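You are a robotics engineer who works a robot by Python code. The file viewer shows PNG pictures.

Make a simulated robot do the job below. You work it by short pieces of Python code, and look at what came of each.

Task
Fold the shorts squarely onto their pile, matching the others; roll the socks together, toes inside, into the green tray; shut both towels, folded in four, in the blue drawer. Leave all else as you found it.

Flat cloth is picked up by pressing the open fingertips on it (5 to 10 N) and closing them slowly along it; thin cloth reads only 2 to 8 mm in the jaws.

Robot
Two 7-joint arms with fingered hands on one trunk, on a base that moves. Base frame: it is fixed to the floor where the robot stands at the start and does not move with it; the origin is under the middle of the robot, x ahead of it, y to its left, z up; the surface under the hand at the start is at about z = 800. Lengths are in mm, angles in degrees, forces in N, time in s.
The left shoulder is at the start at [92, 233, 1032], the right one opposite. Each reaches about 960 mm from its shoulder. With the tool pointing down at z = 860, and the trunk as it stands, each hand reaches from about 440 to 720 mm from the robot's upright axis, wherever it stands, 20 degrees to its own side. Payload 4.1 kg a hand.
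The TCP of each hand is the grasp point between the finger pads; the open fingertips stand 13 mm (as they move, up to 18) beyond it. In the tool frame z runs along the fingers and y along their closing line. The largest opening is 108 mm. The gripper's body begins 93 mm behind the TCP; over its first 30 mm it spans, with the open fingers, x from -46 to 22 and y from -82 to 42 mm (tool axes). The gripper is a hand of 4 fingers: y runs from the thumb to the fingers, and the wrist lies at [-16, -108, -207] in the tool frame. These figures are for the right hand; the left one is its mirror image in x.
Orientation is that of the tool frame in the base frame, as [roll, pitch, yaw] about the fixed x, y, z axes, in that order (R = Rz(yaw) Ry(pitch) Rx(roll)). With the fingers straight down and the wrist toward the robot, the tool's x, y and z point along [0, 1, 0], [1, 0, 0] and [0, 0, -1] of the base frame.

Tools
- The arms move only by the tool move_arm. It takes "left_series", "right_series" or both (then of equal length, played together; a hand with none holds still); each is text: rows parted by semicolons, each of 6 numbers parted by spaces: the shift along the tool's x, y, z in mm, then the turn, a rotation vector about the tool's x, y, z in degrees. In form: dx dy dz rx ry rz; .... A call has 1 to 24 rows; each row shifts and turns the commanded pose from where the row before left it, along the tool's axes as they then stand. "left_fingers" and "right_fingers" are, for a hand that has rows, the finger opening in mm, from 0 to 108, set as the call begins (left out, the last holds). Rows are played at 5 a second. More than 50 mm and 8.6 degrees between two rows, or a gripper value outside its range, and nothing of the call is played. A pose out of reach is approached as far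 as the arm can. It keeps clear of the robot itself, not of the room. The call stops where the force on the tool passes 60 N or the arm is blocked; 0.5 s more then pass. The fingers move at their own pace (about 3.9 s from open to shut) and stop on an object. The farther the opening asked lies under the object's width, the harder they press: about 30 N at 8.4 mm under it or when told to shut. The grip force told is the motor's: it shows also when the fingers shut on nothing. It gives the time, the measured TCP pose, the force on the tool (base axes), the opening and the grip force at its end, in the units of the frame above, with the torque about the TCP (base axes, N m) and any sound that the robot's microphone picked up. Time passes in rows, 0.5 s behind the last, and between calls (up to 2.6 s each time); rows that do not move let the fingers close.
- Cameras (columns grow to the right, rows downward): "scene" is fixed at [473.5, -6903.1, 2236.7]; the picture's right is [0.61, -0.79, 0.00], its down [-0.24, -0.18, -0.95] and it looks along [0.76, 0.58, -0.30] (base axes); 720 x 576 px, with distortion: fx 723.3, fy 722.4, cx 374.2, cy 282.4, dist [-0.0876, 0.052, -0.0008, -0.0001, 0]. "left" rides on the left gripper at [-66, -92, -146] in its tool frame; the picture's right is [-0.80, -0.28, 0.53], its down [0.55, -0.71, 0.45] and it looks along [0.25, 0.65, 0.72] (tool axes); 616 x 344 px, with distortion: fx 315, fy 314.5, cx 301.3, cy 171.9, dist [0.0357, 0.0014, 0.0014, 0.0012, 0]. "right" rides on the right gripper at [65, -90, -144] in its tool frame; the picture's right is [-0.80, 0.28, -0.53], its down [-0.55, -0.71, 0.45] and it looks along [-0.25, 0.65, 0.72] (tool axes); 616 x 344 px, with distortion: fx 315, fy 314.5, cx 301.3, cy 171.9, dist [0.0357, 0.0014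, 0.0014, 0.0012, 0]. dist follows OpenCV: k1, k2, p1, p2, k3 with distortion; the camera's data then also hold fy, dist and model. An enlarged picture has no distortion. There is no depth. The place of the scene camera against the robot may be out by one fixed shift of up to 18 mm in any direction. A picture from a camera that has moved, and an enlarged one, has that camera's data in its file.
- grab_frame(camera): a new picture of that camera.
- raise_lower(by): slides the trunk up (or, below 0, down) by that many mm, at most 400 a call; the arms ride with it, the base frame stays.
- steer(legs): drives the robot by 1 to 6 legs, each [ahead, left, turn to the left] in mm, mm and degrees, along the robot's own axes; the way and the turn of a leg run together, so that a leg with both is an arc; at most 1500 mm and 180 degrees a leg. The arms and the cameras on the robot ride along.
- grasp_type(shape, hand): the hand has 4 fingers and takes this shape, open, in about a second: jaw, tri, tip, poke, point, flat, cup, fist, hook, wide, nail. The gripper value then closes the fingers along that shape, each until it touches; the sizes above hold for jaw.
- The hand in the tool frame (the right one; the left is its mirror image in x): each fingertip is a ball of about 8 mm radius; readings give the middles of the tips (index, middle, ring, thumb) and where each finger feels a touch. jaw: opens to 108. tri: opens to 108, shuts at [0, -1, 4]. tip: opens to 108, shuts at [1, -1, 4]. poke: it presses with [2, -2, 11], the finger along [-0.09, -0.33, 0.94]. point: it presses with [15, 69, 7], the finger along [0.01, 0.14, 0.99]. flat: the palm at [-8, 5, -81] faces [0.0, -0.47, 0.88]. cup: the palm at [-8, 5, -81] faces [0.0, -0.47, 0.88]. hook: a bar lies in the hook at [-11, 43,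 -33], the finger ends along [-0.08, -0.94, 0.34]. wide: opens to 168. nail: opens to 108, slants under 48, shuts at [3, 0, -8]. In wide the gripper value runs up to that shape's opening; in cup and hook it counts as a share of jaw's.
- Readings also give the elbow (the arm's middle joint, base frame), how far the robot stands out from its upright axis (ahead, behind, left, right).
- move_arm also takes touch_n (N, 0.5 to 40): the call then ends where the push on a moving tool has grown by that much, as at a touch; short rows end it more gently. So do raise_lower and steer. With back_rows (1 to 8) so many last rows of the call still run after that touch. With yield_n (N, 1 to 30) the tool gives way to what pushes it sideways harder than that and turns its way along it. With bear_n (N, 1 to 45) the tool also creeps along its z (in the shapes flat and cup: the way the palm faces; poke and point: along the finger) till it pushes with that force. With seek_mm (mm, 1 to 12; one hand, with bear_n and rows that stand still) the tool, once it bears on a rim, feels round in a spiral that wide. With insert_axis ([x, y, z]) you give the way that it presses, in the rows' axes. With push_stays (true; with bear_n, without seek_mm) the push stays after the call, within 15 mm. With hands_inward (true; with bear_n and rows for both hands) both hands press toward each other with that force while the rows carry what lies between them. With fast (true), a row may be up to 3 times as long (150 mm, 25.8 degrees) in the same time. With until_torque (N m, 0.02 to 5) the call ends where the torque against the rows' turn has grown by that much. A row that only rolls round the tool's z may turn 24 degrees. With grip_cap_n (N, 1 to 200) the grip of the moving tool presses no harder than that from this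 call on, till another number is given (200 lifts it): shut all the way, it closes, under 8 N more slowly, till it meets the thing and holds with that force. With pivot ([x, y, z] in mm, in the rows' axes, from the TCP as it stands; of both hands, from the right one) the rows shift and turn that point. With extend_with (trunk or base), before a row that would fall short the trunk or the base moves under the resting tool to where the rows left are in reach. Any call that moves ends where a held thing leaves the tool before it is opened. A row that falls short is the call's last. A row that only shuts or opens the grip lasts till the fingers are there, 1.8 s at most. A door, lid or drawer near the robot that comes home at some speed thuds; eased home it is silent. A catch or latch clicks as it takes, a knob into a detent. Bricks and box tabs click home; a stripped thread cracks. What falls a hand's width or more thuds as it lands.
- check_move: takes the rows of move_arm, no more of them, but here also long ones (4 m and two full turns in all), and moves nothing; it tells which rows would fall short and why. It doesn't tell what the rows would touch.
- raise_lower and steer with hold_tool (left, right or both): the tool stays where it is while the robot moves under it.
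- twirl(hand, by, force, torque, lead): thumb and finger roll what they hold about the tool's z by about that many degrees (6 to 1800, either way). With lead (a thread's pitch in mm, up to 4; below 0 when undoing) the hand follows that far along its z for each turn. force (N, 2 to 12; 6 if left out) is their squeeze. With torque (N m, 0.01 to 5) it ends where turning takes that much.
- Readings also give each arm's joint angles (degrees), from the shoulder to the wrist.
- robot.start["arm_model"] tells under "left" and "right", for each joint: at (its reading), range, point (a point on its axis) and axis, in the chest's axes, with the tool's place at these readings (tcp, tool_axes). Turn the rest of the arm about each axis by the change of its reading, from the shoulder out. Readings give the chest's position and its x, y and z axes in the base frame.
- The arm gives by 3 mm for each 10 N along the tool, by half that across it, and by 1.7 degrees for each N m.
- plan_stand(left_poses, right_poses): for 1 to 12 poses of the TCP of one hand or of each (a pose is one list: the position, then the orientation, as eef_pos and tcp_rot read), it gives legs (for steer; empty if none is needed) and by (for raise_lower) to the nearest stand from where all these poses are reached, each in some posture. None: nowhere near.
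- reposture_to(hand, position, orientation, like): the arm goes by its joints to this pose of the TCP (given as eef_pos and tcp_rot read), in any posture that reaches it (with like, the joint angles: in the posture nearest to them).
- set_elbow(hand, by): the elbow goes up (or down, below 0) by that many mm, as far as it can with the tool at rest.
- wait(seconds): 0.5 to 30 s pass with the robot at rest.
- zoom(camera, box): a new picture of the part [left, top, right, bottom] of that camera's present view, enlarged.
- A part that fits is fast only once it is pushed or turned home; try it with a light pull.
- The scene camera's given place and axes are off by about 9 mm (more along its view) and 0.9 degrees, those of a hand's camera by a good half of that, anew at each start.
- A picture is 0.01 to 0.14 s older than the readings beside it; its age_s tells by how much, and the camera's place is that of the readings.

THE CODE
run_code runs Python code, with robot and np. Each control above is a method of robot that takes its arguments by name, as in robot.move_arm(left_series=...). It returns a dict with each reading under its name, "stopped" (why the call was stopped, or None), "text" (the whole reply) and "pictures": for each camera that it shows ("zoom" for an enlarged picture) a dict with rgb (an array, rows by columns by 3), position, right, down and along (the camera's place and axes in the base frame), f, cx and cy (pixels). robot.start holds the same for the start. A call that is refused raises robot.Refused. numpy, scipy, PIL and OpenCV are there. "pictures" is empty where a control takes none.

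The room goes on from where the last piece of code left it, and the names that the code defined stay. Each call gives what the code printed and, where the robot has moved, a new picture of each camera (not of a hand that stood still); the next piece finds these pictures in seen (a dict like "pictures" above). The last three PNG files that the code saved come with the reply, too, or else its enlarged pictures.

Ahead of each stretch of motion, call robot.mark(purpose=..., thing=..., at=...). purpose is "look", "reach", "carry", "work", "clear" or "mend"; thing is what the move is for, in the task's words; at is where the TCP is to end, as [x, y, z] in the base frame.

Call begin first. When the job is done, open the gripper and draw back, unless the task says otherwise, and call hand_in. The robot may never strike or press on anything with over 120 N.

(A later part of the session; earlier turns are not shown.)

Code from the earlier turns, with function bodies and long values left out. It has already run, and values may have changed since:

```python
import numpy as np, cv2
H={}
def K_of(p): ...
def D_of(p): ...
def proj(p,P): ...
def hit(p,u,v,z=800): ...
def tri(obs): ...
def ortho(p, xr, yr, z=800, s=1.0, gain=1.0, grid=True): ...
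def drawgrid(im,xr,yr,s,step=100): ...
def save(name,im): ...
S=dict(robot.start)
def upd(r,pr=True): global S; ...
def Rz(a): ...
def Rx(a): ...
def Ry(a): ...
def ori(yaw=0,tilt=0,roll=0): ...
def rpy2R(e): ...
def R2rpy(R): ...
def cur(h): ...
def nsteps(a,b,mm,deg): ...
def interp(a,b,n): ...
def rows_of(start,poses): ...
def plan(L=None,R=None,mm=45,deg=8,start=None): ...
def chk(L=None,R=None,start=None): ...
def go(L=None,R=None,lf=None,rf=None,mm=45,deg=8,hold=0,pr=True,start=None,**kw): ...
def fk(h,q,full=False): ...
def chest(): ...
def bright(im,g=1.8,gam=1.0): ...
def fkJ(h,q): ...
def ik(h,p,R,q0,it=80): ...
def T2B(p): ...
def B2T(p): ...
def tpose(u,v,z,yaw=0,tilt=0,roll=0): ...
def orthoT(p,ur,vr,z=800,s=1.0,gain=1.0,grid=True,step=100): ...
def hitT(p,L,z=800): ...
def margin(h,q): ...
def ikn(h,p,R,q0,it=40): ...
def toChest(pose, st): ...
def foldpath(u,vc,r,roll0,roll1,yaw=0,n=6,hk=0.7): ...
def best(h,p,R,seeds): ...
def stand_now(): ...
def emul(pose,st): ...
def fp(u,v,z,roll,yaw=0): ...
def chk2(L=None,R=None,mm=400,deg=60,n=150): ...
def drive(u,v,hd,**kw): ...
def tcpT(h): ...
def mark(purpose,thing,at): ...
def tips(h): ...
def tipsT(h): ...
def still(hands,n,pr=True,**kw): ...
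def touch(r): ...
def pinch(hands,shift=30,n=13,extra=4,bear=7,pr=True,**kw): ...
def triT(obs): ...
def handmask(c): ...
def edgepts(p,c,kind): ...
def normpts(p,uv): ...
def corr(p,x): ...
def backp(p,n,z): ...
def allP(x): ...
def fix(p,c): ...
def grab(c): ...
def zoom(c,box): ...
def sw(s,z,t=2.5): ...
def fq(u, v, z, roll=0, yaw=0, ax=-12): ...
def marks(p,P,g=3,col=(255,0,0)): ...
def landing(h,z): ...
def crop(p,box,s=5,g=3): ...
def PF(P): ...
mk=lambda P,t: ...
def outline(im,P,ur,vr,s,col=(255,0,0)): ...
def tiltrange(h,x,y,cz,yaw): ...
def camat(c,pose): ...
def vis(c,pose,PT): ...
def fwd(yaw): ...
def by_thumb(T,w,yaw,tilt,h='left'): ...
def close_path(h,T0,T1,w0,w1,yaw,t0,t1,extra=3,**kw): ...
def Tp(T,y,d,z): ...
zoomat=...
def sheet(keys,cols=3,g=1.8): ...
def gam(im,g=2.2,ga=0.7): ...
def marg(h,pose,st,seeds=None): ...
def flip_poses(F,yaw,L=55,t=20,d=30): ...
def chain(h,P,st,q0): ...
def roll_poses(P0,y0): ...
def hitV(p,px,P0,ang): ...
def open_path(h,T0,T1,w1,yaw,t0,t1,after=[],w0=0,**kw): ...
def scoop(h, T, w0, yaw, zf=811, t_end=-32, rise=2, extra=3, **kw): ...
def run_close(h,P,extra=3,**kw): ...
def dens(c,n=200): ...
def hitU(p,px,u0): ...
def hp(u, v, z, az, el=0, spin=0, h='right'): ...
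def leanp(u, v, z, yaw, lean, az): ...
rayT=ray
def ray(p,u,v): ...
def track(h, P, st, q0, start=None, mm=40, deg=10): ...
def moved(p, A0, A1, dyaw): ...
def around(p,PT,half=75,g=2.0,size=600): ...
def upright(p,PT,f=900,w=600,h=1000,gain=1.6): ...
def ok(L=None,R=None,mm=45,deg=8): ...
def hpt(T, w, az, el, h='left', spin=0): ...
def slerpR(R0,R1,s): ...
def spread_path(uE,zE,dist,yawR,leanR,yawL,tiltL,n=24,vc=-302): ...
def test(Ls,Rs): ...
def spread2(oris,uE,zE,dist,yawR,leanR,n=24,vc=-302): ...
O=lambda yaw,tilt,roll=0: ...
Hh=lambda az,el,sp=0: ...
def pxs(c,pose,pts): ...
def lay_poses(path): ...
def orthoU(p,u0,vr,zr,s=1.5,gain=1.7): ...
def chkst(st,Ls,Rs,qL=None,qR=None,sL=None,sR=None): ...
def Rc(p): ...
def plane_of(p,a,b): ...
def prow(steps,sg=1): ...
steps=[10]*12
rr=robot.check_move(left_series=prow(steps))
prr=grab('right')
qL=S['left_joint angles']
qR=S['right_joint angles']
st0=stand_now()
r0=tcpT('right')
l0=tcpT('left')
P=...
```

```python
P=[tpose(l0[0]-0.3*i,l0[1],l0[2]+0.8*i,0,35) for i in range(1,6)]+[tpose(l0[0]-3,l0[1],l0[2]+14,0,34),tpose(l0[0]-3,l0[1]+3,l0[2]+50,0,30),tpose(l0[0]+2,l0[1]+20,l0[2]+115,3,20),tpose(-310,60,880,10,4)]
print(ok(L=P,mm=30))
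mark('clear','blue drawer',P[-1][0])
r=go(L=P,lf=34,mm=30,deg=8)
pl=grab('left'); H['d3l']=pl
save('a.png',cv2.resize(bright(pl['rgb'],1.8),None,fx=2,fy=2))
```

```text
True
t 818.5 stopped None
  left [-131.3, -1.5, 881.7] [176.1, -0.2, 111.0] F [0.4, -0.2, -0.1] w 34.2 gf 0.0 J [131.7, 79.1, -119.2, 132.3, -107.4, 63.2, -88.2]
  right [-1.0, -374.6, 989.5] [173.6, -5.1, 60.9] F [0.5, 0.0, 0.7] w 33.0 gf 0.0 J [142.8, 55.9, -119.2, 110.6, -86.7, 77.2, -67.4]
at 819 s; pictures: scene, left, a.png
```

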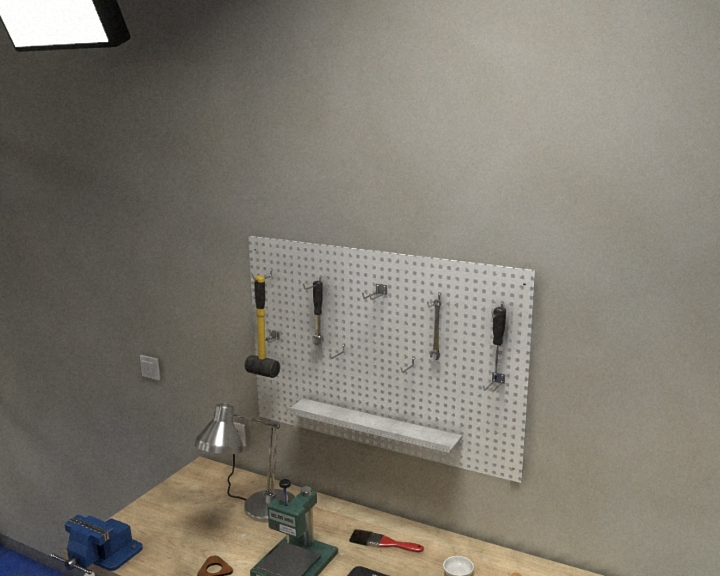

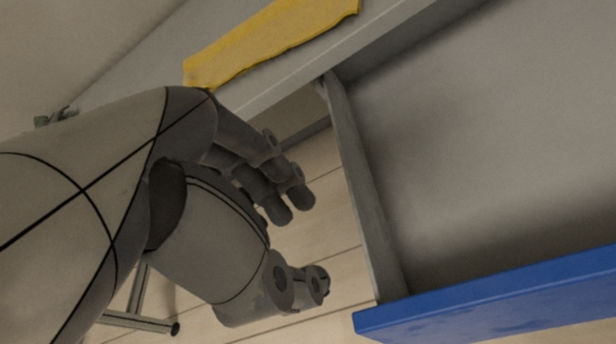

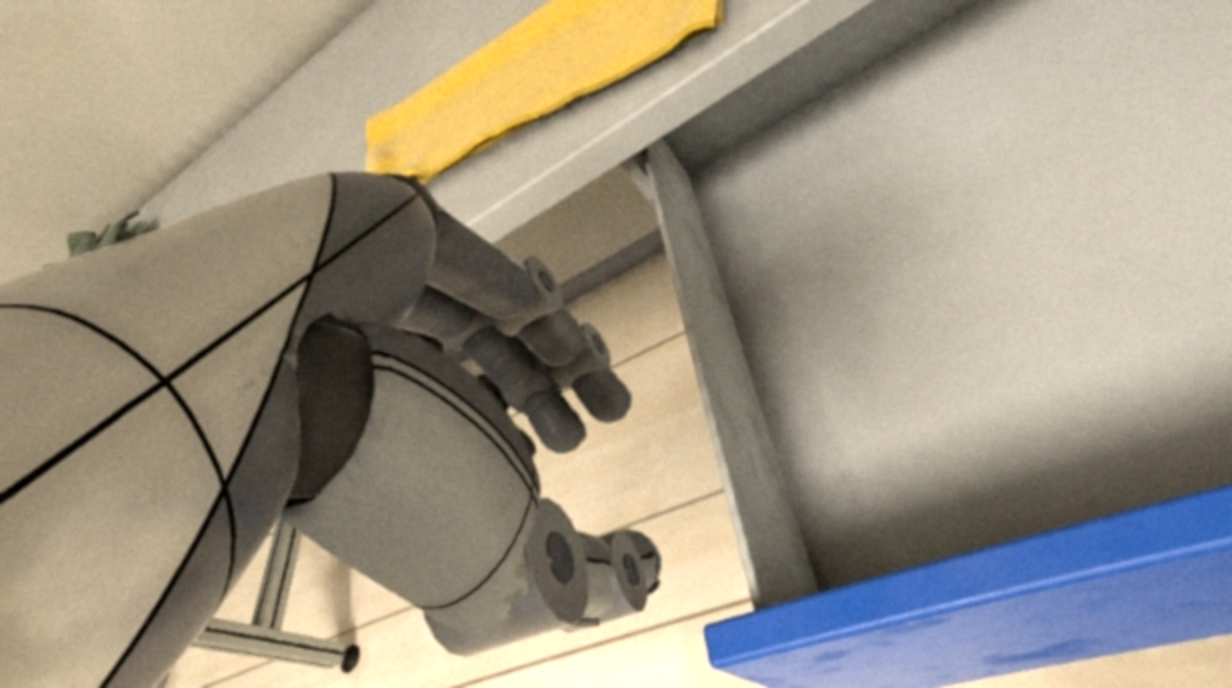

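```python
for z in (740,750,760): print('left wall top z',z,hitT(pl,((324,78),(348,185),(377,303)),z).tolist())
for z in (625,635,645): print('floor line z',z,hitT(pl,((346,89),(378,190),(408,294)),z).tolist(),'back',hitT(pl,((420,42),(490,2)),z).tolist())
print('front top',hitT(pl,((353,313),(355,333),(614,245),(614,270)),768).tolist())
print(B2T(pl['position']))
```

```text
left wall top z 740 [[26.3, 66.4, 740.0], [-185.2, 71.7, 740.0], [-316.3, 73.1, 740.0]]
left wall top z 750 [[11.1, 63.2, 750.0], [-192.9, 68.2, 750.0], [-319.3, 69.6, 750.0]]
left wall top z 760 [[-4.1, 59.9, 760.0], [-200.5, 64.8, 760.0], [-322.3, 66.1, 760.0]]
floor line z 625 [[125.2, 65.3, 625.0], [-129.5, 67.6, 625.0], [-281.9, 73.1, 625.0]] back [[131.4, -89.8, 625.0], [125.3, -206.1, 625.0]]
floor line z 635 [[112.0, 63.0, 635.0], [-136.4, 65.3, 635.0], [-284.9, 70.6, 635.0]] back [[118.0, -88.2, 635.0], [112.1, -201.6, 635.0]]
floor line z 645 [[98.7, 60.7, 645.0], [-143.2, 62.9, 645.0], [-287.9, 68.1, 645.0]] back [[104.6, -86.6, 645.0], [98.8, -197.0, 645.0]]
front top [[-326.8, 85.3, 768.0], [-341.1, 87.1, 768.0], [-329.2, -87.1, 768.0], [-342.0, -79.1, 768.0]]
[-400.7268219   -25.28975297 1021.31586287]
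at 819 s; pictures: none, as the robot has not moved
```

```python
qL=S['left_joint angles']; qR=S['right_joint angles']; st0=stand_now(); r0=tcpT('right'); l0=tcpT('left')
for ub in (-635,):
  for zc in (980,1070):
    st=(ub,-181,0,zc); d=np.array([ub-st0[0],-181-st0[1],zc-st0[3]])
    for uu in (-130,-190):
      for tl in (25,35):
        PR=[tpose(126,-321,900,-83,0),tpose(126,-321,816,-83,0),tpose(126,-321,1030,-83,0),tpose(uu,-380,1020,-90,0),tpose(uu,-390,830,-90,5),tpose(uu,-215,660,-90,tl)]
        PL=[tpose(130,151,900,77,0),tpose(130,151,816,77,0),tpose(130,151,1030,77,0),tpose(uu,30,1020,90,0),tpose(uu,30,830,90,5),tpose(uu,-145,660,90,tl)]
        print(ub,zc,uu,tl,'R',track('right',PR,st,qR,start=leanp(*(r0+d),-40,8,0)),' L',track('left',PL,st,qL,start=tpose(*(l0+d),10,4)))
```

```text
-635 980 -130 25 R ([17, 18, 6, 9, 16, 13], [106, -1, -128, 69, -68, 102, -16])  L ([20, 27, 17, 12, 15, 13], [106, -1, -128, 69, -68, 102, -16])
-635 980 -130 35 R ([17, 18, 6, 9, 16, 6], [105, -8, -133, 61, -67, 109, -20])  L ([20, 27, 17, 12, 15, 6], [105, -8, -133, 61, -67, 109, -20])
-635 980 -190 25 R ([17, 18, 6, 9, 15, 16], [109, -1, -126, 79, -65, 99, -7])  L ([20, 27, 17, 12, 15, 15], [109, -2, -126, 79, -65, 100, -7])
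-635 980 -190 35 R ([17, 18, 6, 9, 15, 9], [108, -8, -131, 72, -62, 106, -10])  L ([20, 27, 17, 12, 15, 8], [108, -9, -132, 72, -62, 107, -10])
-635 1070 -130 25 R ([21, 23, 13, 15, 21, 12], [93, -5, -127, 58, -77, 103, -16])  L ([19, 31, 22, 18, 21, 12], [93, -5, -127, 57, -77, 103, -16])
-635 1070 -130 35 R ([21, 23, 13, 15, 21, 3], [90, -12, -133, 47, -78, 112, -21])  L ([19, 31, 22, 18, 21, 3], [90, -12, -133, 47, -78, 112, -21])
-635 1070 -190 25 R ([21, 23, 13, 15, 22, 14], [95, -5, -126, 69, -74, 101, -6])  L ([19, 31, 22, 18, 21, 14], [95, -6, -127, 69, -74, 101, -6])
-635 1070 -190 35 R ([21, 23, 13, 15, 22, 6], [93, -12, -132, 59, -72, 109, -10])  L ([19, 31, 22, 18, 21, 6], [93, -12, -132, 59, -72, 109, -10])
at 819 s; pictures: none, as the robot has not moved
```

```python
Ct=np.array([127,-321.]); yt=-83.3
mark('reach','teal towel',T2B([*Ct,816]))
r=upd(robot.raise_lower(by=70),False)
drive(-632,-181,0)
print(tcpT('left'),tcpT('right'),S['stands out'])
PR=[tpose(90,-325,960,-72,3),tpose(*Ct,860,yt,0)]; PL=[tpose(-165,95,965,-15,2),tpose(-190,130,980,-40,0)]
if ok(L=PL,R=PR):
    r=go(L=PL,R=PR,rf=48,mm=35,deg=8)
    pl=grab('left'); prr=grab('right'); H['f1l']=pl;H['f1r']=prr
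    save('a.png',np.hstack([bright(pl['rgb'],1.8),bright(prr['rgb'],1.6)]))
    save('b.png',np.vstack([orthoT(pl,(-20,280),(-570,-60),z=810,s=2,gain=1.9,step=50),orthoT(prr,(-20,280),(-570,-60),z=810,s=2,gain=1.9,step=50)]))
```

```text
drive None [-631.5 -183.     0.  1051.8]
[-141.8   56.3  953.5] [ -83.7 -334.  1061.5] [600.0, 290.0, 580.0, 440.0]
at 822 s; pictures: scene, right, left
```

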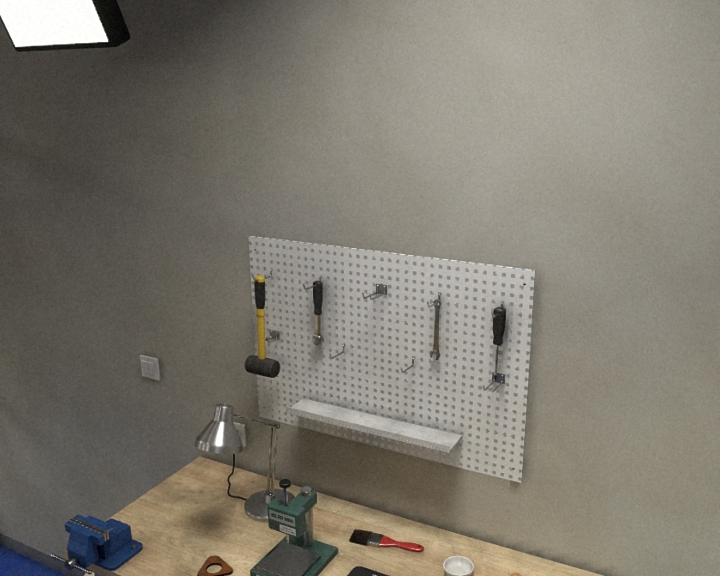

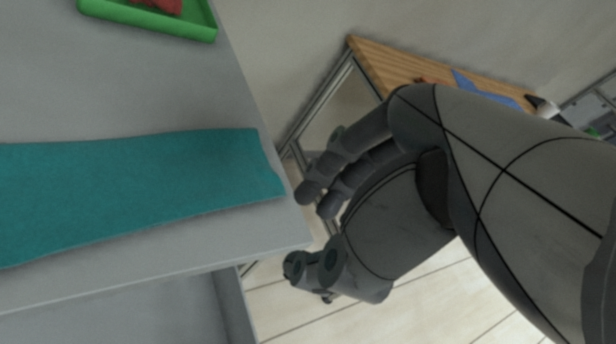

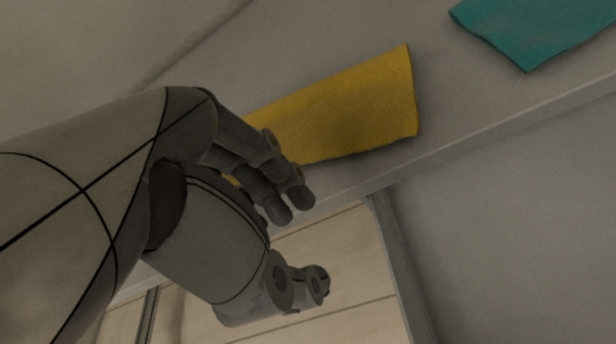

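```python
chk2(L=PL,mm=45,deg=8,n=300); chk2(R=PR,mm=45,deg=8,n=300)
chk2(R=PR+[tpose(*Ct,816,yt,0),tpose(*Ct,1020,yt,0)],mm=45,deg=8,n=300)
```

```text
8 rows: left hand would fall short: row 7, 8 (row 7: joint 7 at its end (1 is at the shoulder); short by 5.0 mm and 3.0 degrees; another posture of the arm reaches the last pose; with extend_with the robot looks for a place from which the rows are in reach)
    8 rows: every row is in reach
    14 rows: every row is in reach
at 822 s; pictures: scene
```

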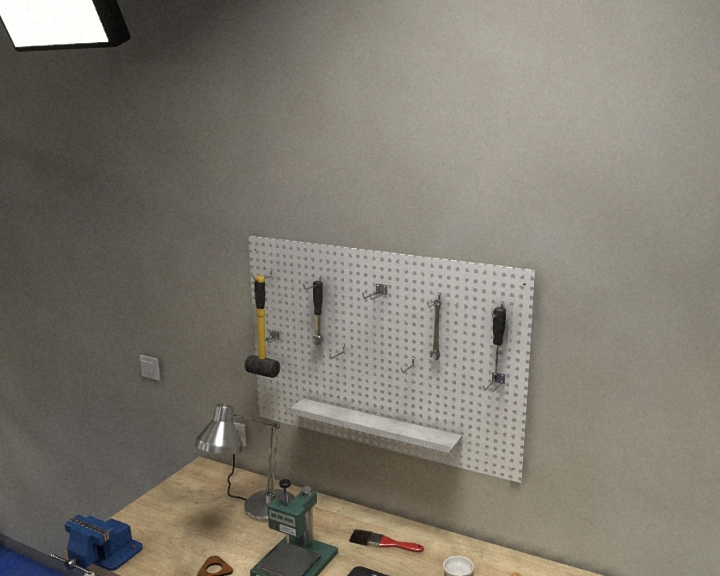

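```python
pts=[(127,-321,810),(127,-321,1000),(-225,-390,635),(-225,-215,660),(-225,-390,830),(-300,-400,635)]
for pose in ((-180,90,970,-28,0,0),(-180,90,970,-28,-10,0),(-170,90,960,-25,0,-15),(-170,90,960,-30,0,-25),(-170,90,960,-35,0,-25),(-170,120,960,-40,5,-25)):
    print(pose,pxs('left',tpose(*pose),pts),ok(L=[tpose(*pose)]))
```

```text
(-180, 90, 970, -28, 0, 0) ['-', '-', '-', (601, 124), '-', '-'] True
(-180, 90, 970, -28, -10, 0) ['-', '-', '-', (565, 90), '-', '-'] True
(-170, 90, 960, -25, 0, -15) [(381, 7), '-', (608, 122), (549, 192), '-', '-'] True
(-170, 90, 960, -30, 0, -25) [(346, 37), '-', (527, 155), (486, 212), (586, 57), (579, 170)] True
(-170, 90, 960, -35, 0, -25) [(323, 39), '-', (503, 145), (470, 201), (550, 49), (552, 156)] True
(-170, 120, 960, -40, 5, -25) [(313, 59), '-', (490, 144), (467, 196), (521, 51), (536, 151)] False
at 822 s; pictures: scene
```

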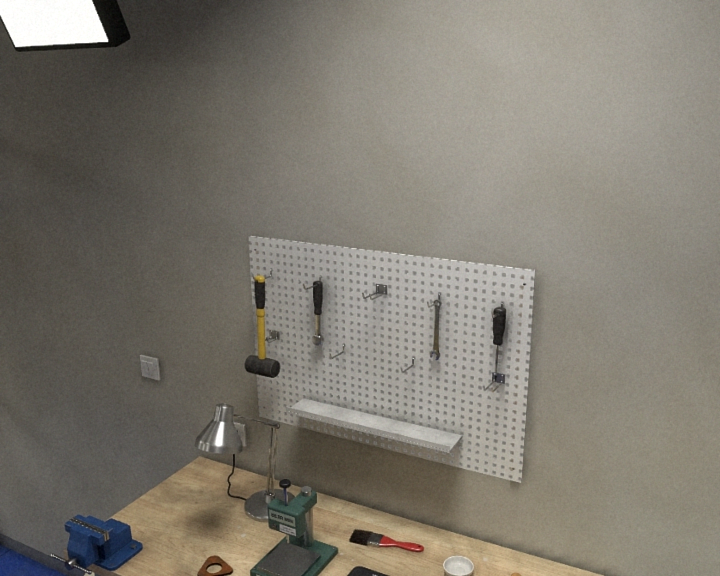

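```python
PL=[tpose(-155,78,957,-10,2,-12),tpose(-170,100,960,-30,0,-25)]; PR=[tpose(90,-325,950,-72,3),tpose(*Ct,840,yt,0)]
if ok(L=PL,R=PR):
    r=go(L=PL,R=PR,rf=48,mm=35,deg=8)
    pl=grab('left'); prr=grab('right'); H['f1l']=pl;H['f1r']=prr
    save('a.png',np.hstack([bright(pl['rgb'],1.8),bright(prr['rgb'],1.6)]))
    save('b.png',np.vstack([orthoT(pl,(-20,280),(-570,-60),z=810,s=2,gain=1.9,step=50),orthoT(prr,(-20,280),(-570,-60),z=810,s=2,gain=1.9,step=50)]))
    print(tcpT('right'),tipsT('right'))
```

```text
t 826.4 stopped None
  left [2.0, 66.3, 959.0] [179.9, 25.0, 71.2] F [-0.8, 0.2, -0.4] w 34.2 gf 0.0 J [24.4, 68.0, 5.0, 112.3, -79.2, 83.9, -165.7]
  right [374.6, -290.4, 838.3] [179.7, 0.2, 17.7] F [0.0, -0.8, 1.5] w 48.4 gf 0.0 J [104.7, 20.5, -123.7, 40.1, -74.5, 88.3, -64.6]
[ 129.7 -321.1  838.3] [[ 142.7 -351.7  834.8]
 [ 123.6 -353.8  834. ]
 [ 105.9 -355.3  838.2]
 [ 122.6 -290.1  835.1]]
at 826 s; pictures: scene, right, left, a.png, b.png
```

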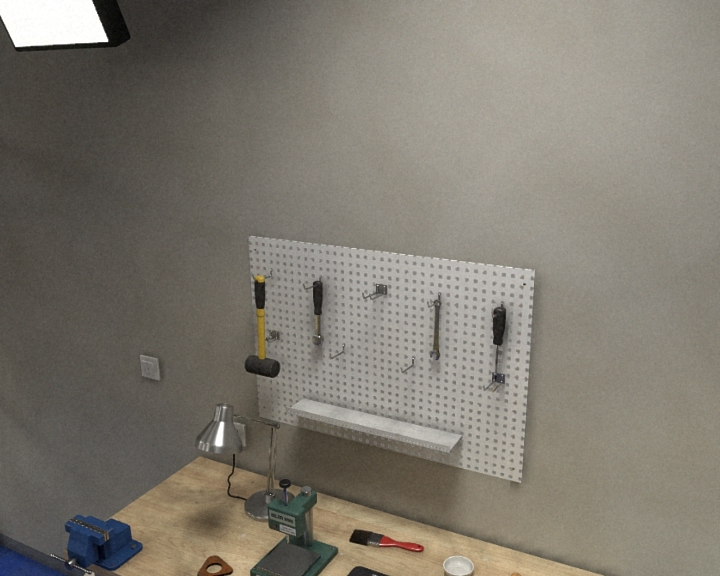

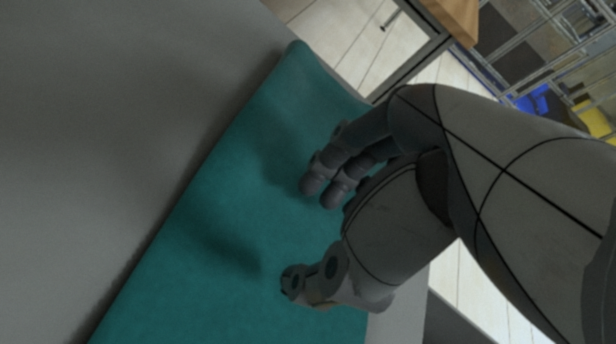

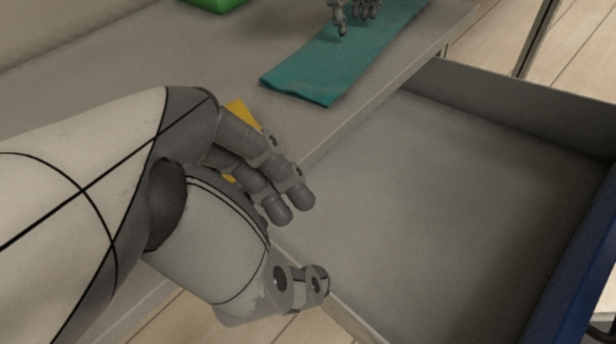

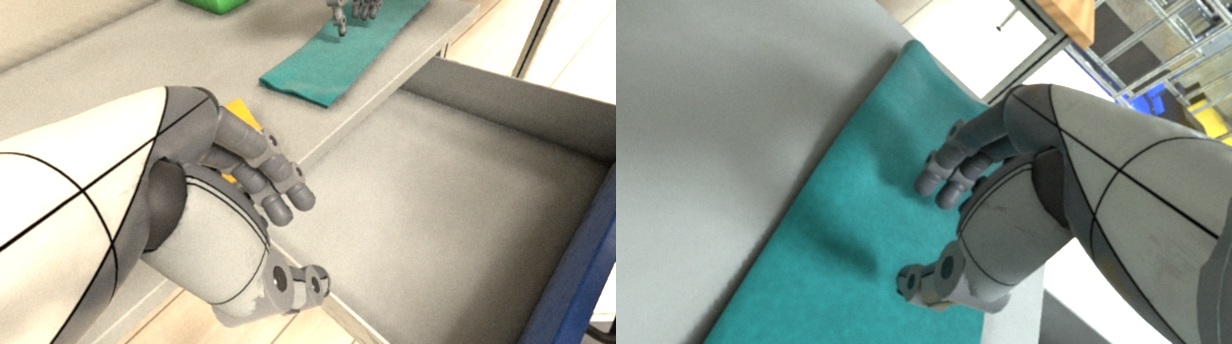

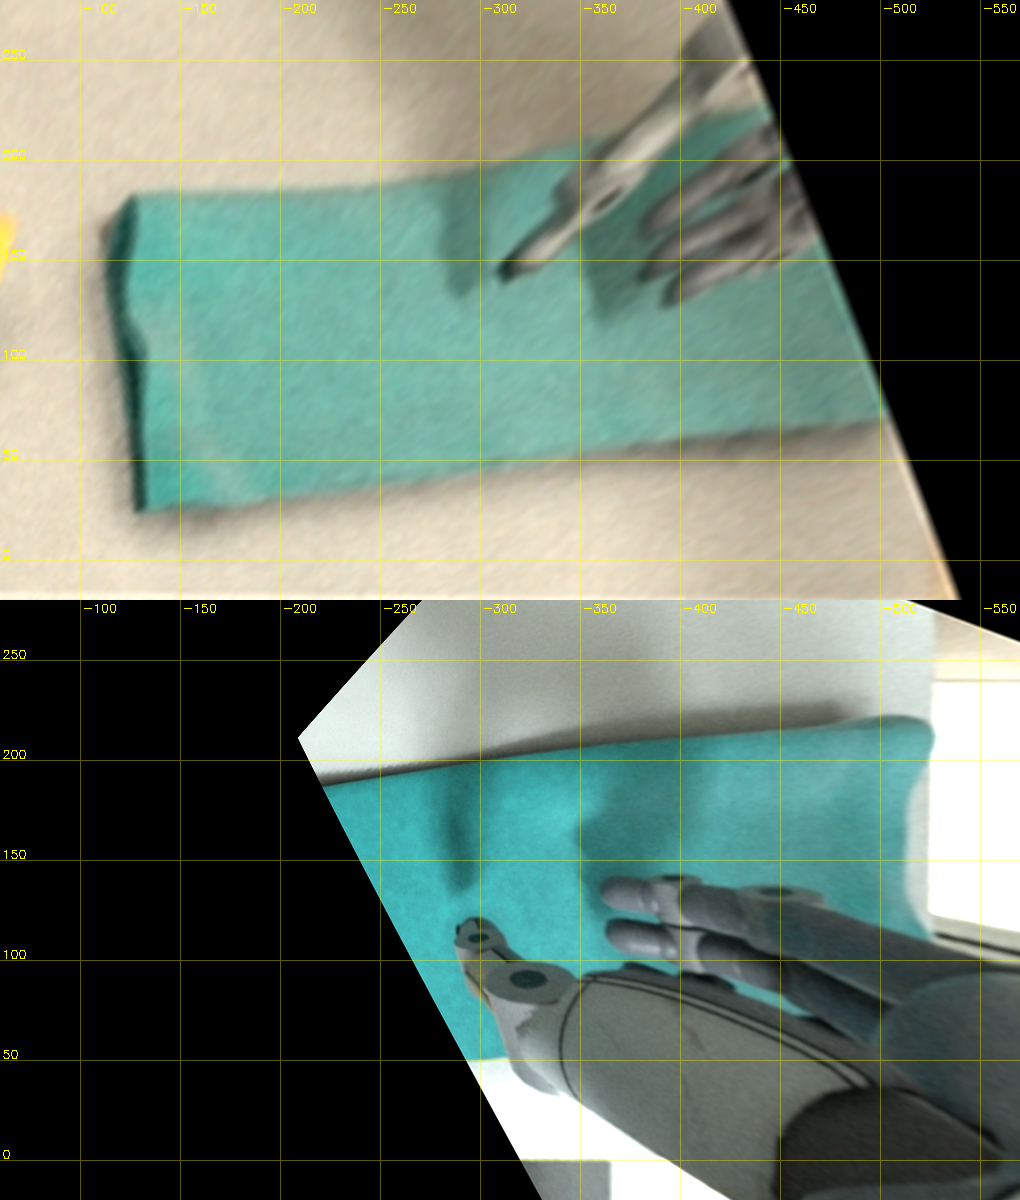

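```python
mark('reach','teal towel',T2B([127,-319,817]))
r=go(R=[tpose(127,-319,823,yt,0)],mm=10,deg=8,pr=False)
r=still(['right'],6,bear_n=7)
print(tcpT('right'))
r=pinch(['right'],shift=22,n=10,extra=4,bear=7)
print(tcpT('right'),tipsT('right'))
z1=zoomat('right',tcpT('right'),110); z2=zoomat('left',tcpT('right'),60)
save('a.png',np.hstack([bright(z1['rgb'],1.8),bright(z2['rgb'],1.8)]))
```

```text
t 828.5 stopped None
  left [2.3, 66.6, 958.7] [180.0, 25.0, 71.3] F [-0.2, 0.3, -0.5] w 34.2 gf 0.0 J [24.4, 68.0, 4.9, 112.3, -79.3, 83.9, -165.7]
  right [371.4, -288.8, 818.5] [-179.9, -0.1, 17.7] F [0.9, -0.2, 5.9] w 46.5 gf 0.1 J [103.4, 20.3, -123.5, 41.2, -74.9, 86.7, -62.7]
[ 126.9 -318.9  818.5]
t 831.8 stopped None
  left [2.3, 66.6, 958.8] [180.0, 25.0, 71.3] F [-0.2, 0.4, -0.5] w 34.2 gf 0.0 J [24.5, 68.0, 4.8, 112.2, -79.3, 83.9, -165.7]
  right [365.5, -267.8, 819.9] [-179.7, -0.1, 17.7] F [0.1, -1.8, 7.8] w 0.0 gf 29.8 J [103.4, 17.9, -122.9, 38.9, -74.5, 88.1, -62.6]
[ 125.1 -297.1  819.9] [[ 135.2 -301.9  813.8]
 [ 117.5 -305.5  814.2]
 [  97.1 -302.   820.1]
 [ 124.8 -288.5  815.4]]
at 832 s; pictures: scene, right, a.png
```

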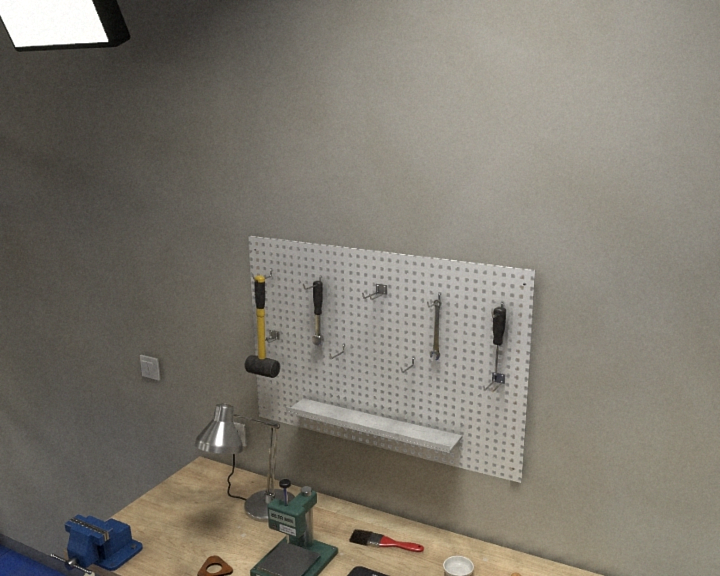

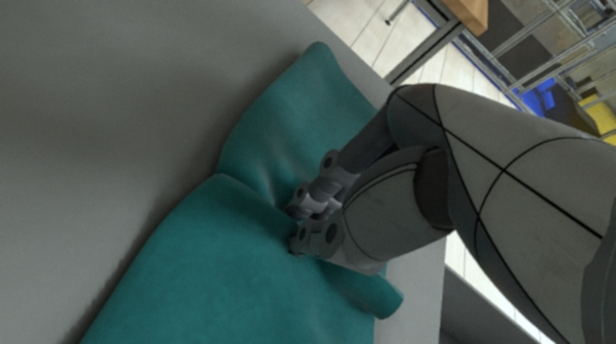

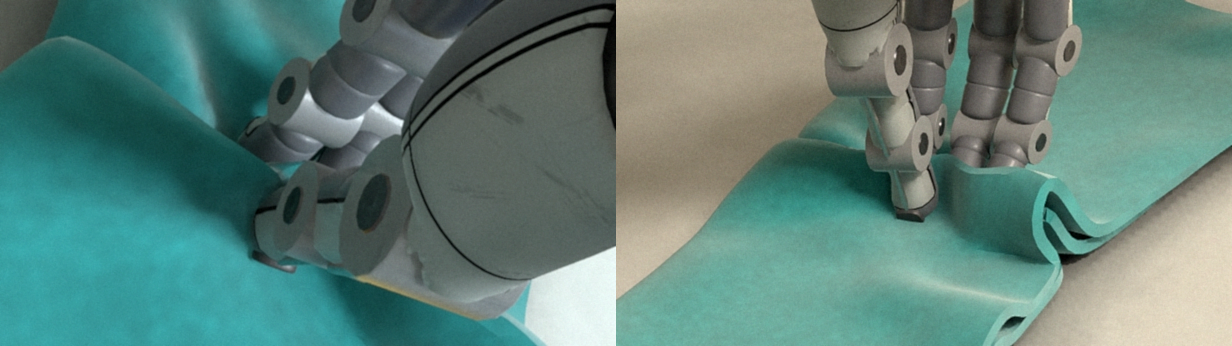

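```python
PR=[tpose(125,-297,850,yt,0),tpose(122,-299,940,yt,0),tpose(110,-303,1010,yt,0),tpose(-20,-330,1015,-86,0),tpose(-160,-360,975,-89,0),tpose(-215,-370,900,-90,0)]
print(ok(R=PR))
mark('carry','teal towel',PR[-1][0])
r=go(R=PR[:3],mm=20,deg=8)
z2=zoomat('left',[115,-300,860],110)
save('a.png',np.hstack([bright(grab('right')['rgb'],1.8),bright(z2['rgb'],1.8)]))
```

```text
True
t 834.5 stopped None
  left [2.5, 66.6, 958.7] [180.0, 25.0, 71.3] F [0.5, -0.1, -0.2] w 34.2 gf 0.0 J [24.4, 68.0, 4.9, 112.3, -79.3, 83.9, -165.7]
  right [351.4, -275.2, 1008.6] [-179.7, 0.0, 17.8] F [0.0, -0.5, -0.3] w 0.0 gf 30.0 J [117.6, 24.7, -119.4, 40.5, -73.0, 100.4, -71.1]
Traceback (most recent call last):
  File "code281", line 6, in <module>
    save('a.png',np.hstack([bright(grab('right')['rgb'],1.8),bright(z2['rgb'],1.8)]))
                 ~~~~~~~~~^^^^^^^^^^^^^^^^^^^^^^^^^^^^^^^^^^^^^^^^^^^^^^^^^^^^^^^^^^
ValueError: all the input array dimensions except for the concatenation axis must match exactly, but along dimension 0, the array at index 0 has size 344 and the array at index 1 has size 346
at 836 s; pictures: scene, right, 978_zoom.png
```

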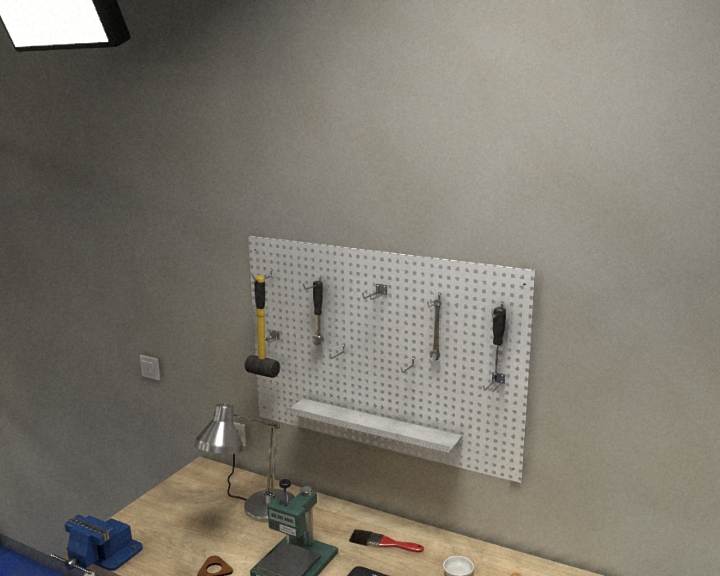

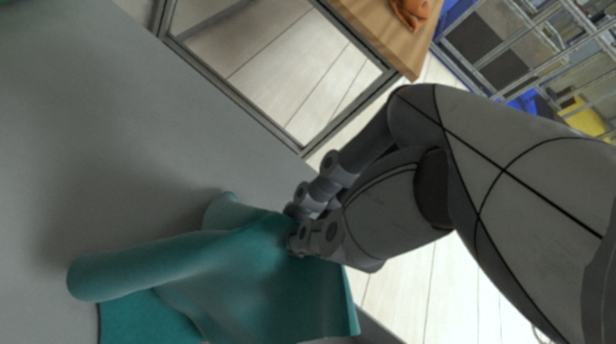

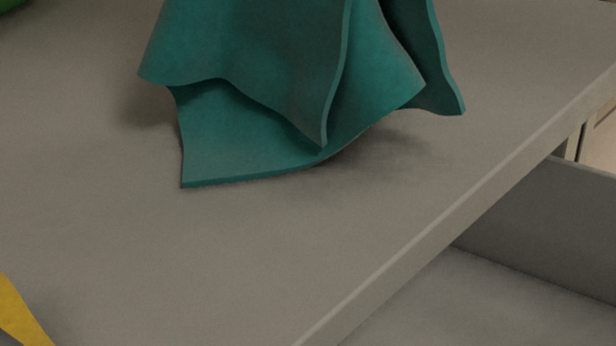

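```python
pl=grab('left'); prr=grab('right'); H['g1l']=pl;H['g1r']=prr
z2=zoom('left',[270,0,450,101]); z1=zoom('right',[50,170,370,344])
save('a.png',np.vstack([cv2.resize(bright(z2['rgb'],2.0),None,fx=2,fy=2,interpolation=cv2.INTER_CUBIC),cv2.resize(bright(z1['rgb'],1.9),None,fx=2,fy=2,interpolation=cv2.INTER_CUBIC)]))
print(B2T(pl['position']),B2T(prr['position']),tcpT('right'),tipsT('right'))
```

```text
[-246.78188811  147.14934398 1119.45145389] [ 165.92490471 -190.95363454 1159.27785086] [ 109.9 -301.7 1008.6] [[ 120.  -307.6 1002.4]
 [  99.6 -309.7 1003.7]
 [  81.9 -306.6 1008.3]
 [ 109.5 -293.1 1004.1]]
at 836 s; pictures: a.png
```

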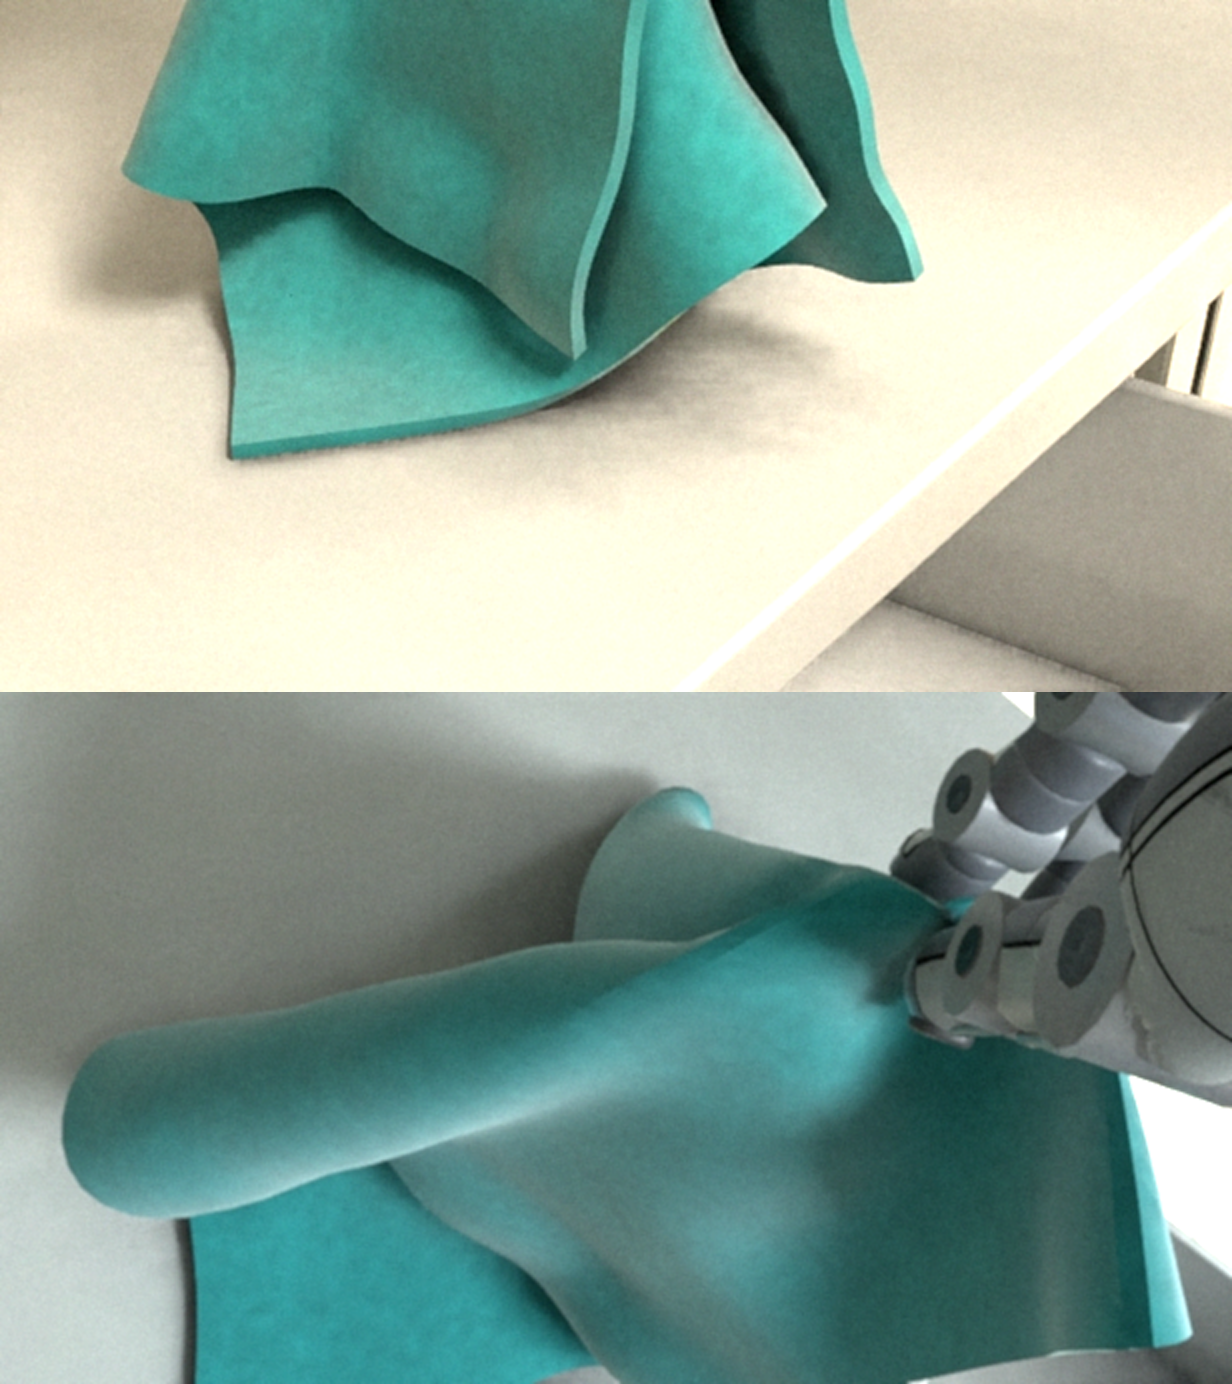

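```python
o,d=rayT(z2,(289,179)); print([(z,(o+d*(z-o[2])/d[2]).round(0).tolist()) for z in (810,825,840)])
o,d=rayT(z2,(460,137)); print([(z,(o+d*(z-o[2])/d[2]).round(0).tolist()) for z in (810,825,840)])
qL=S['left_joint angles']; qR=S['right_joint angles']; st0=stand_now(); r0=tcpT('right'); l0=tcpT('left')
st=(st0[0],st0[1],0,1220); d=np.array([0,0,1220-st0[3]])
for (u,v) in ((20,-280),(60,-260)):
    PR=[leanp(u,v,1185,-145,12,0)]
    PL=[hp(u-90,v+210,1050,-80,18,0,'left'),hp(u-25,v+90,1015,-72,12,0,'left')]
    print(u,v,track('right',PR,st,qR,start=tpose(*(r0+d),yt,0)),track('left',PL,st,qL,start=tpose(*(l0+d),-30,0,-25)))
```

```text
[(810, [83.0, -272.0, 810.0]), (825, [67.0, -252.0, 825.0]), (840, [51.0, -231.0, 840.0])]
[(810, [30.0, -348.0, 810.0]), (825, [16.0, -324.0, 825.0]), (840, [3.0, -300.0, 840.0])]
20 -280 ([6], [121, 28, -126, 51, -42, 107, -5]) ([12, 19], [19, 16, -13, 110, -145, 42, -107])
60 -260 ([1], [117, 19, -132, 30, -39, 114, -14]) ([11, 25], [23, 20, -13, 102, -139, 38, -109])
at 836 s; pictures: none, as the robot has not moved
```

```python
mark('mend','teal towel',T2B([10,-290,1180]))
r=upd(robot.raise_lower(by=168),False); print(stand_now(),tcpT('left'),tcpT('right'))
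PR=[leanp(60,-296,1180,-107,4,0),leanp(10,-290,1180,-130,8,0)]
PL=[hp(-105,30,1095,-95,45,0,'left'),hp(-30,-55,1040,-78,16,0,'left')]
chk2(L=PL,R=PR,mm=45,deg=8,n=250)
if ok(L=PL,R=PR):
    r=go(L=PL,R=PR,lf=42,mm=30,deg=7,hold=6)
    pl=grab('left'); prr=grab('right'); H['g2l']=pl;H['g2r']=prr
    save('a.png',np.vstack([cv2.resize(bright(pl['rgb'],1.8),None,fx=2,fy=2,interpolation=cv2.INTER_CUBIC),cv2.resize(bright(prr['rgb'],1.6),None,fx=2,fy=2,interpolation=cv2.INTER_CUBIC)]))
    im,q=upright(pl,[10,-270,1020],f=700,w=700,h=900); save('b.png',im)
```

```text
(np.float64(-631.6118445477293), np.float64(-182.94397455782766), 0.0, 1219.2) [-166.7  100.6 1125.7] [ 110.6 -301.5 1174.7]
    9 rows: every row is in reach
t 843.6 stopped None
  left [166.4, -60.2, 1041.2] [-180.0, 74.0, 112.9] F [-0.1, 3.6, 0.5] w 40.9 gf 0.1 J [14.9, 34.2, -4.2, 111.7, -114.6, 44.9, -122.1]
  right [250.5, -283.8, 1180.7] [-175.1, -6.5, -29.2] F [1.8, 0.8, 0.3] w 0.0 gf 29.8 J [120.3, 31.2, -117.8, 57.4, -55.2, 110.2, -14.0]
at 845 s; pictures: scene, right, left, a.png, b.png
```

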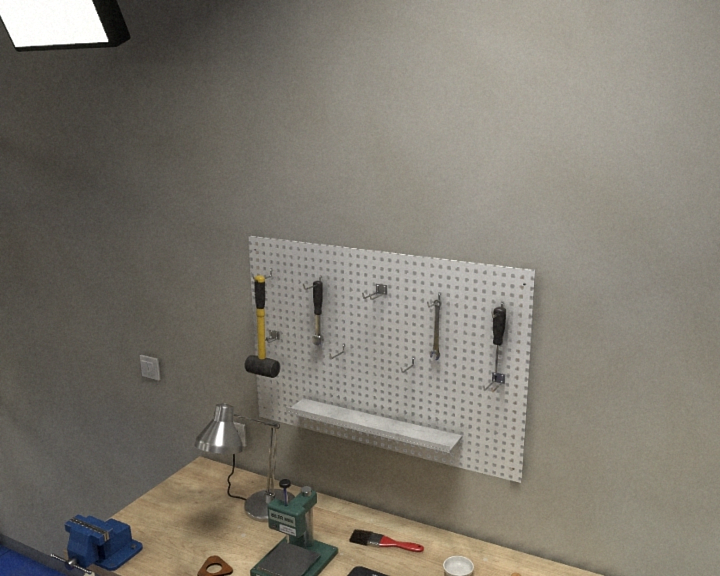

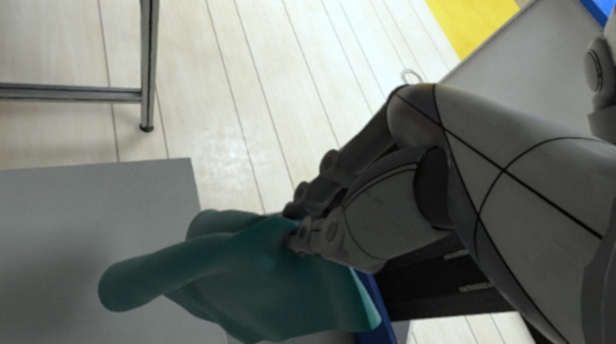

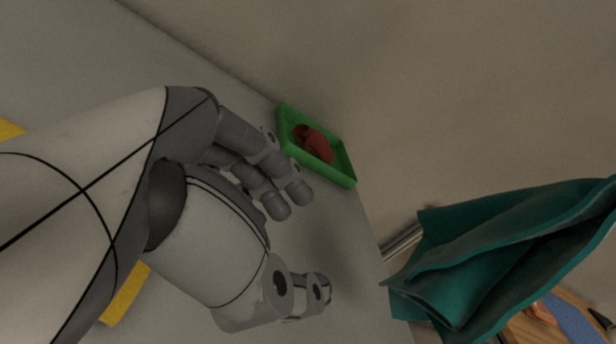

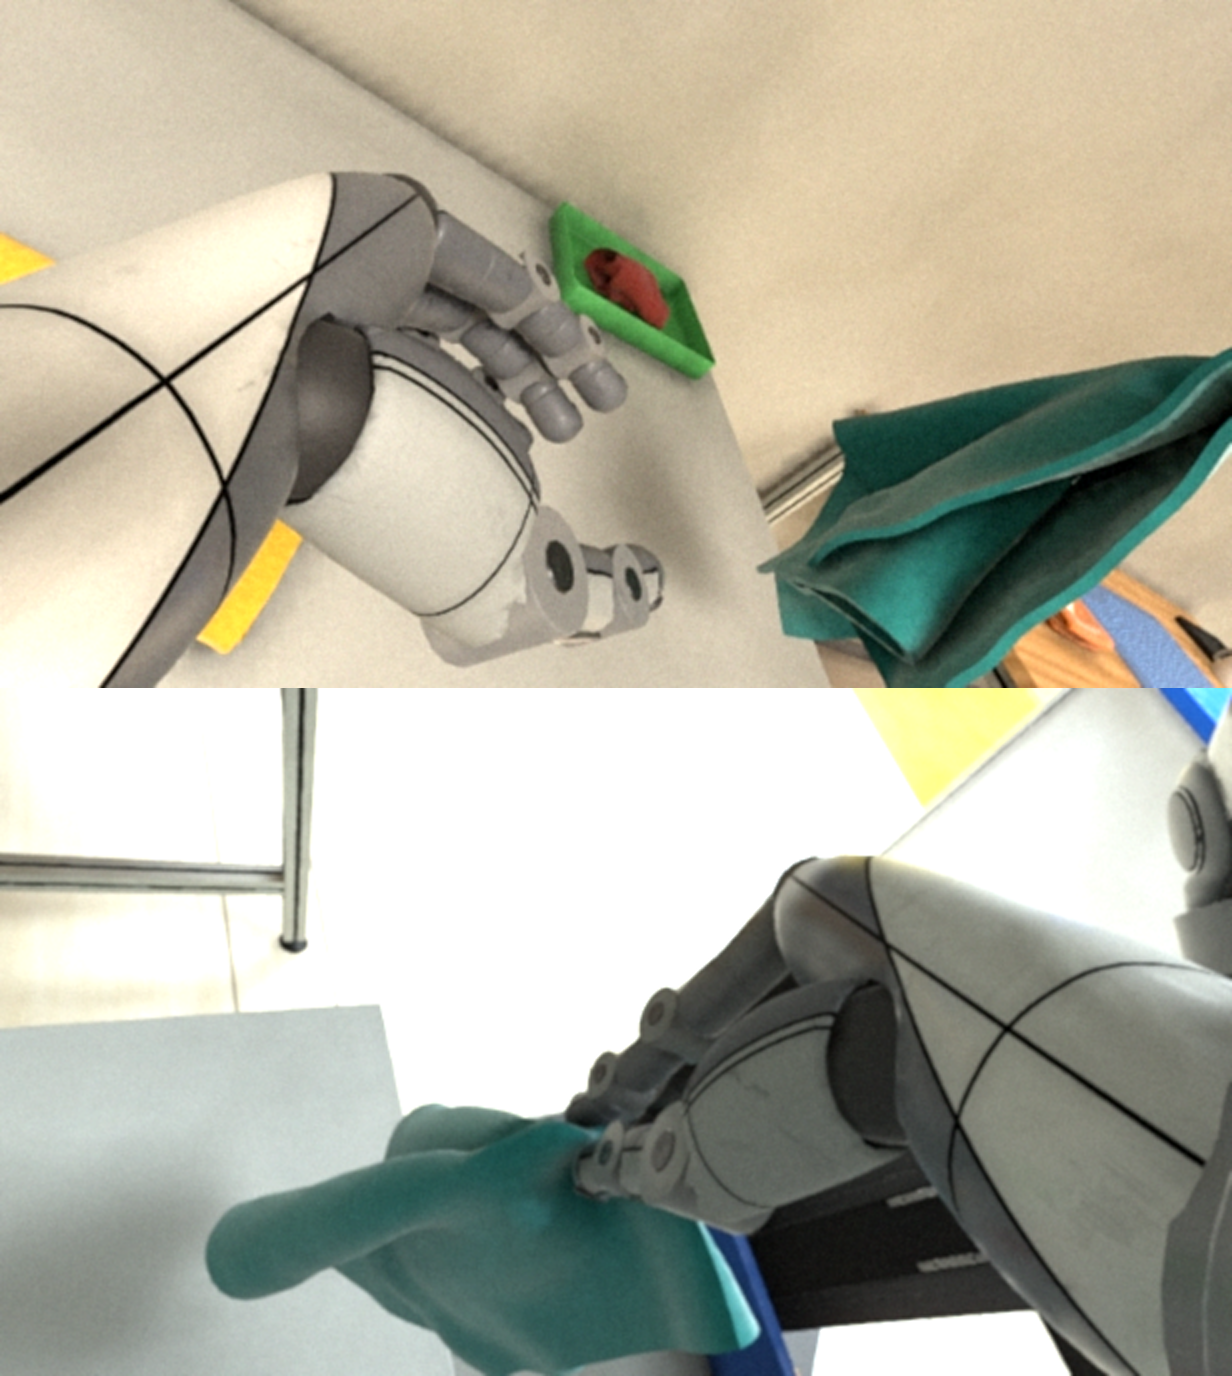

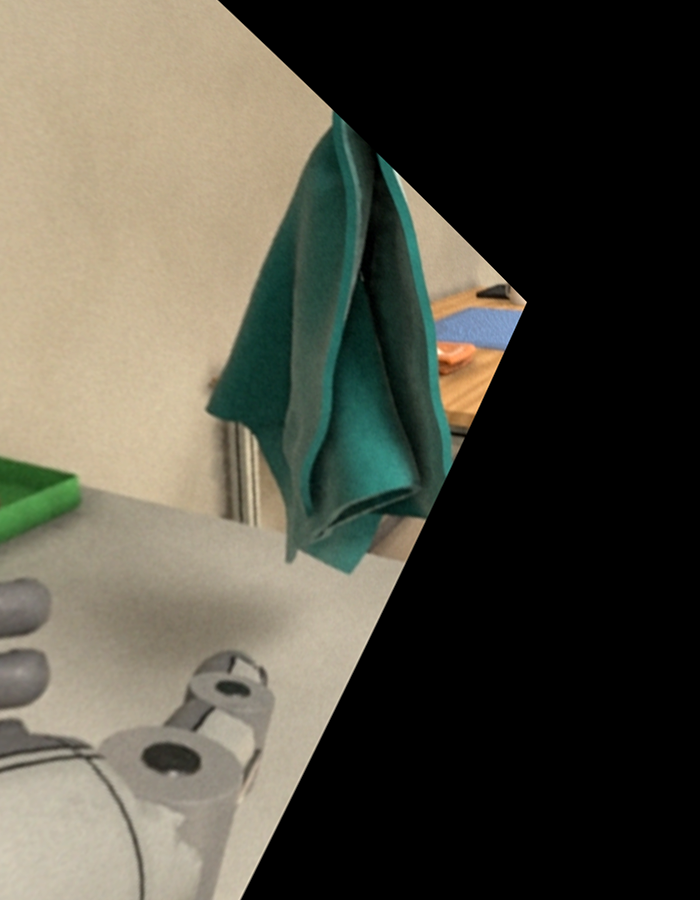

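```python
zA=zoom('left',[370,215,530,305]); H['g2z']=zA
save('a.png',cv2.resize(bright(zA['rgb'],2.4),None,fx=2,fy=2,interpolation=cv2.INTER_CUBIC))
o,d=rayT(pl,(409,281)); print(o,[(z,(o+d*(z-o[2])/d[2]).round(0).tolist()) for z in (1010,1000,990,980,970)])
```

```text
[-146.55493771   45.33288077 1145.42872608] [(1010, [4.0, -217.0, 1010.0]), (1000, [15.0, -236.0, 1000.0]), (990, [26.0, -255.0, 990.0]), (980, [37.0, -275.0, 980.0]), (970, [48.0, -294.0, 970.0])]
at 845 s; pictures: a.png
```

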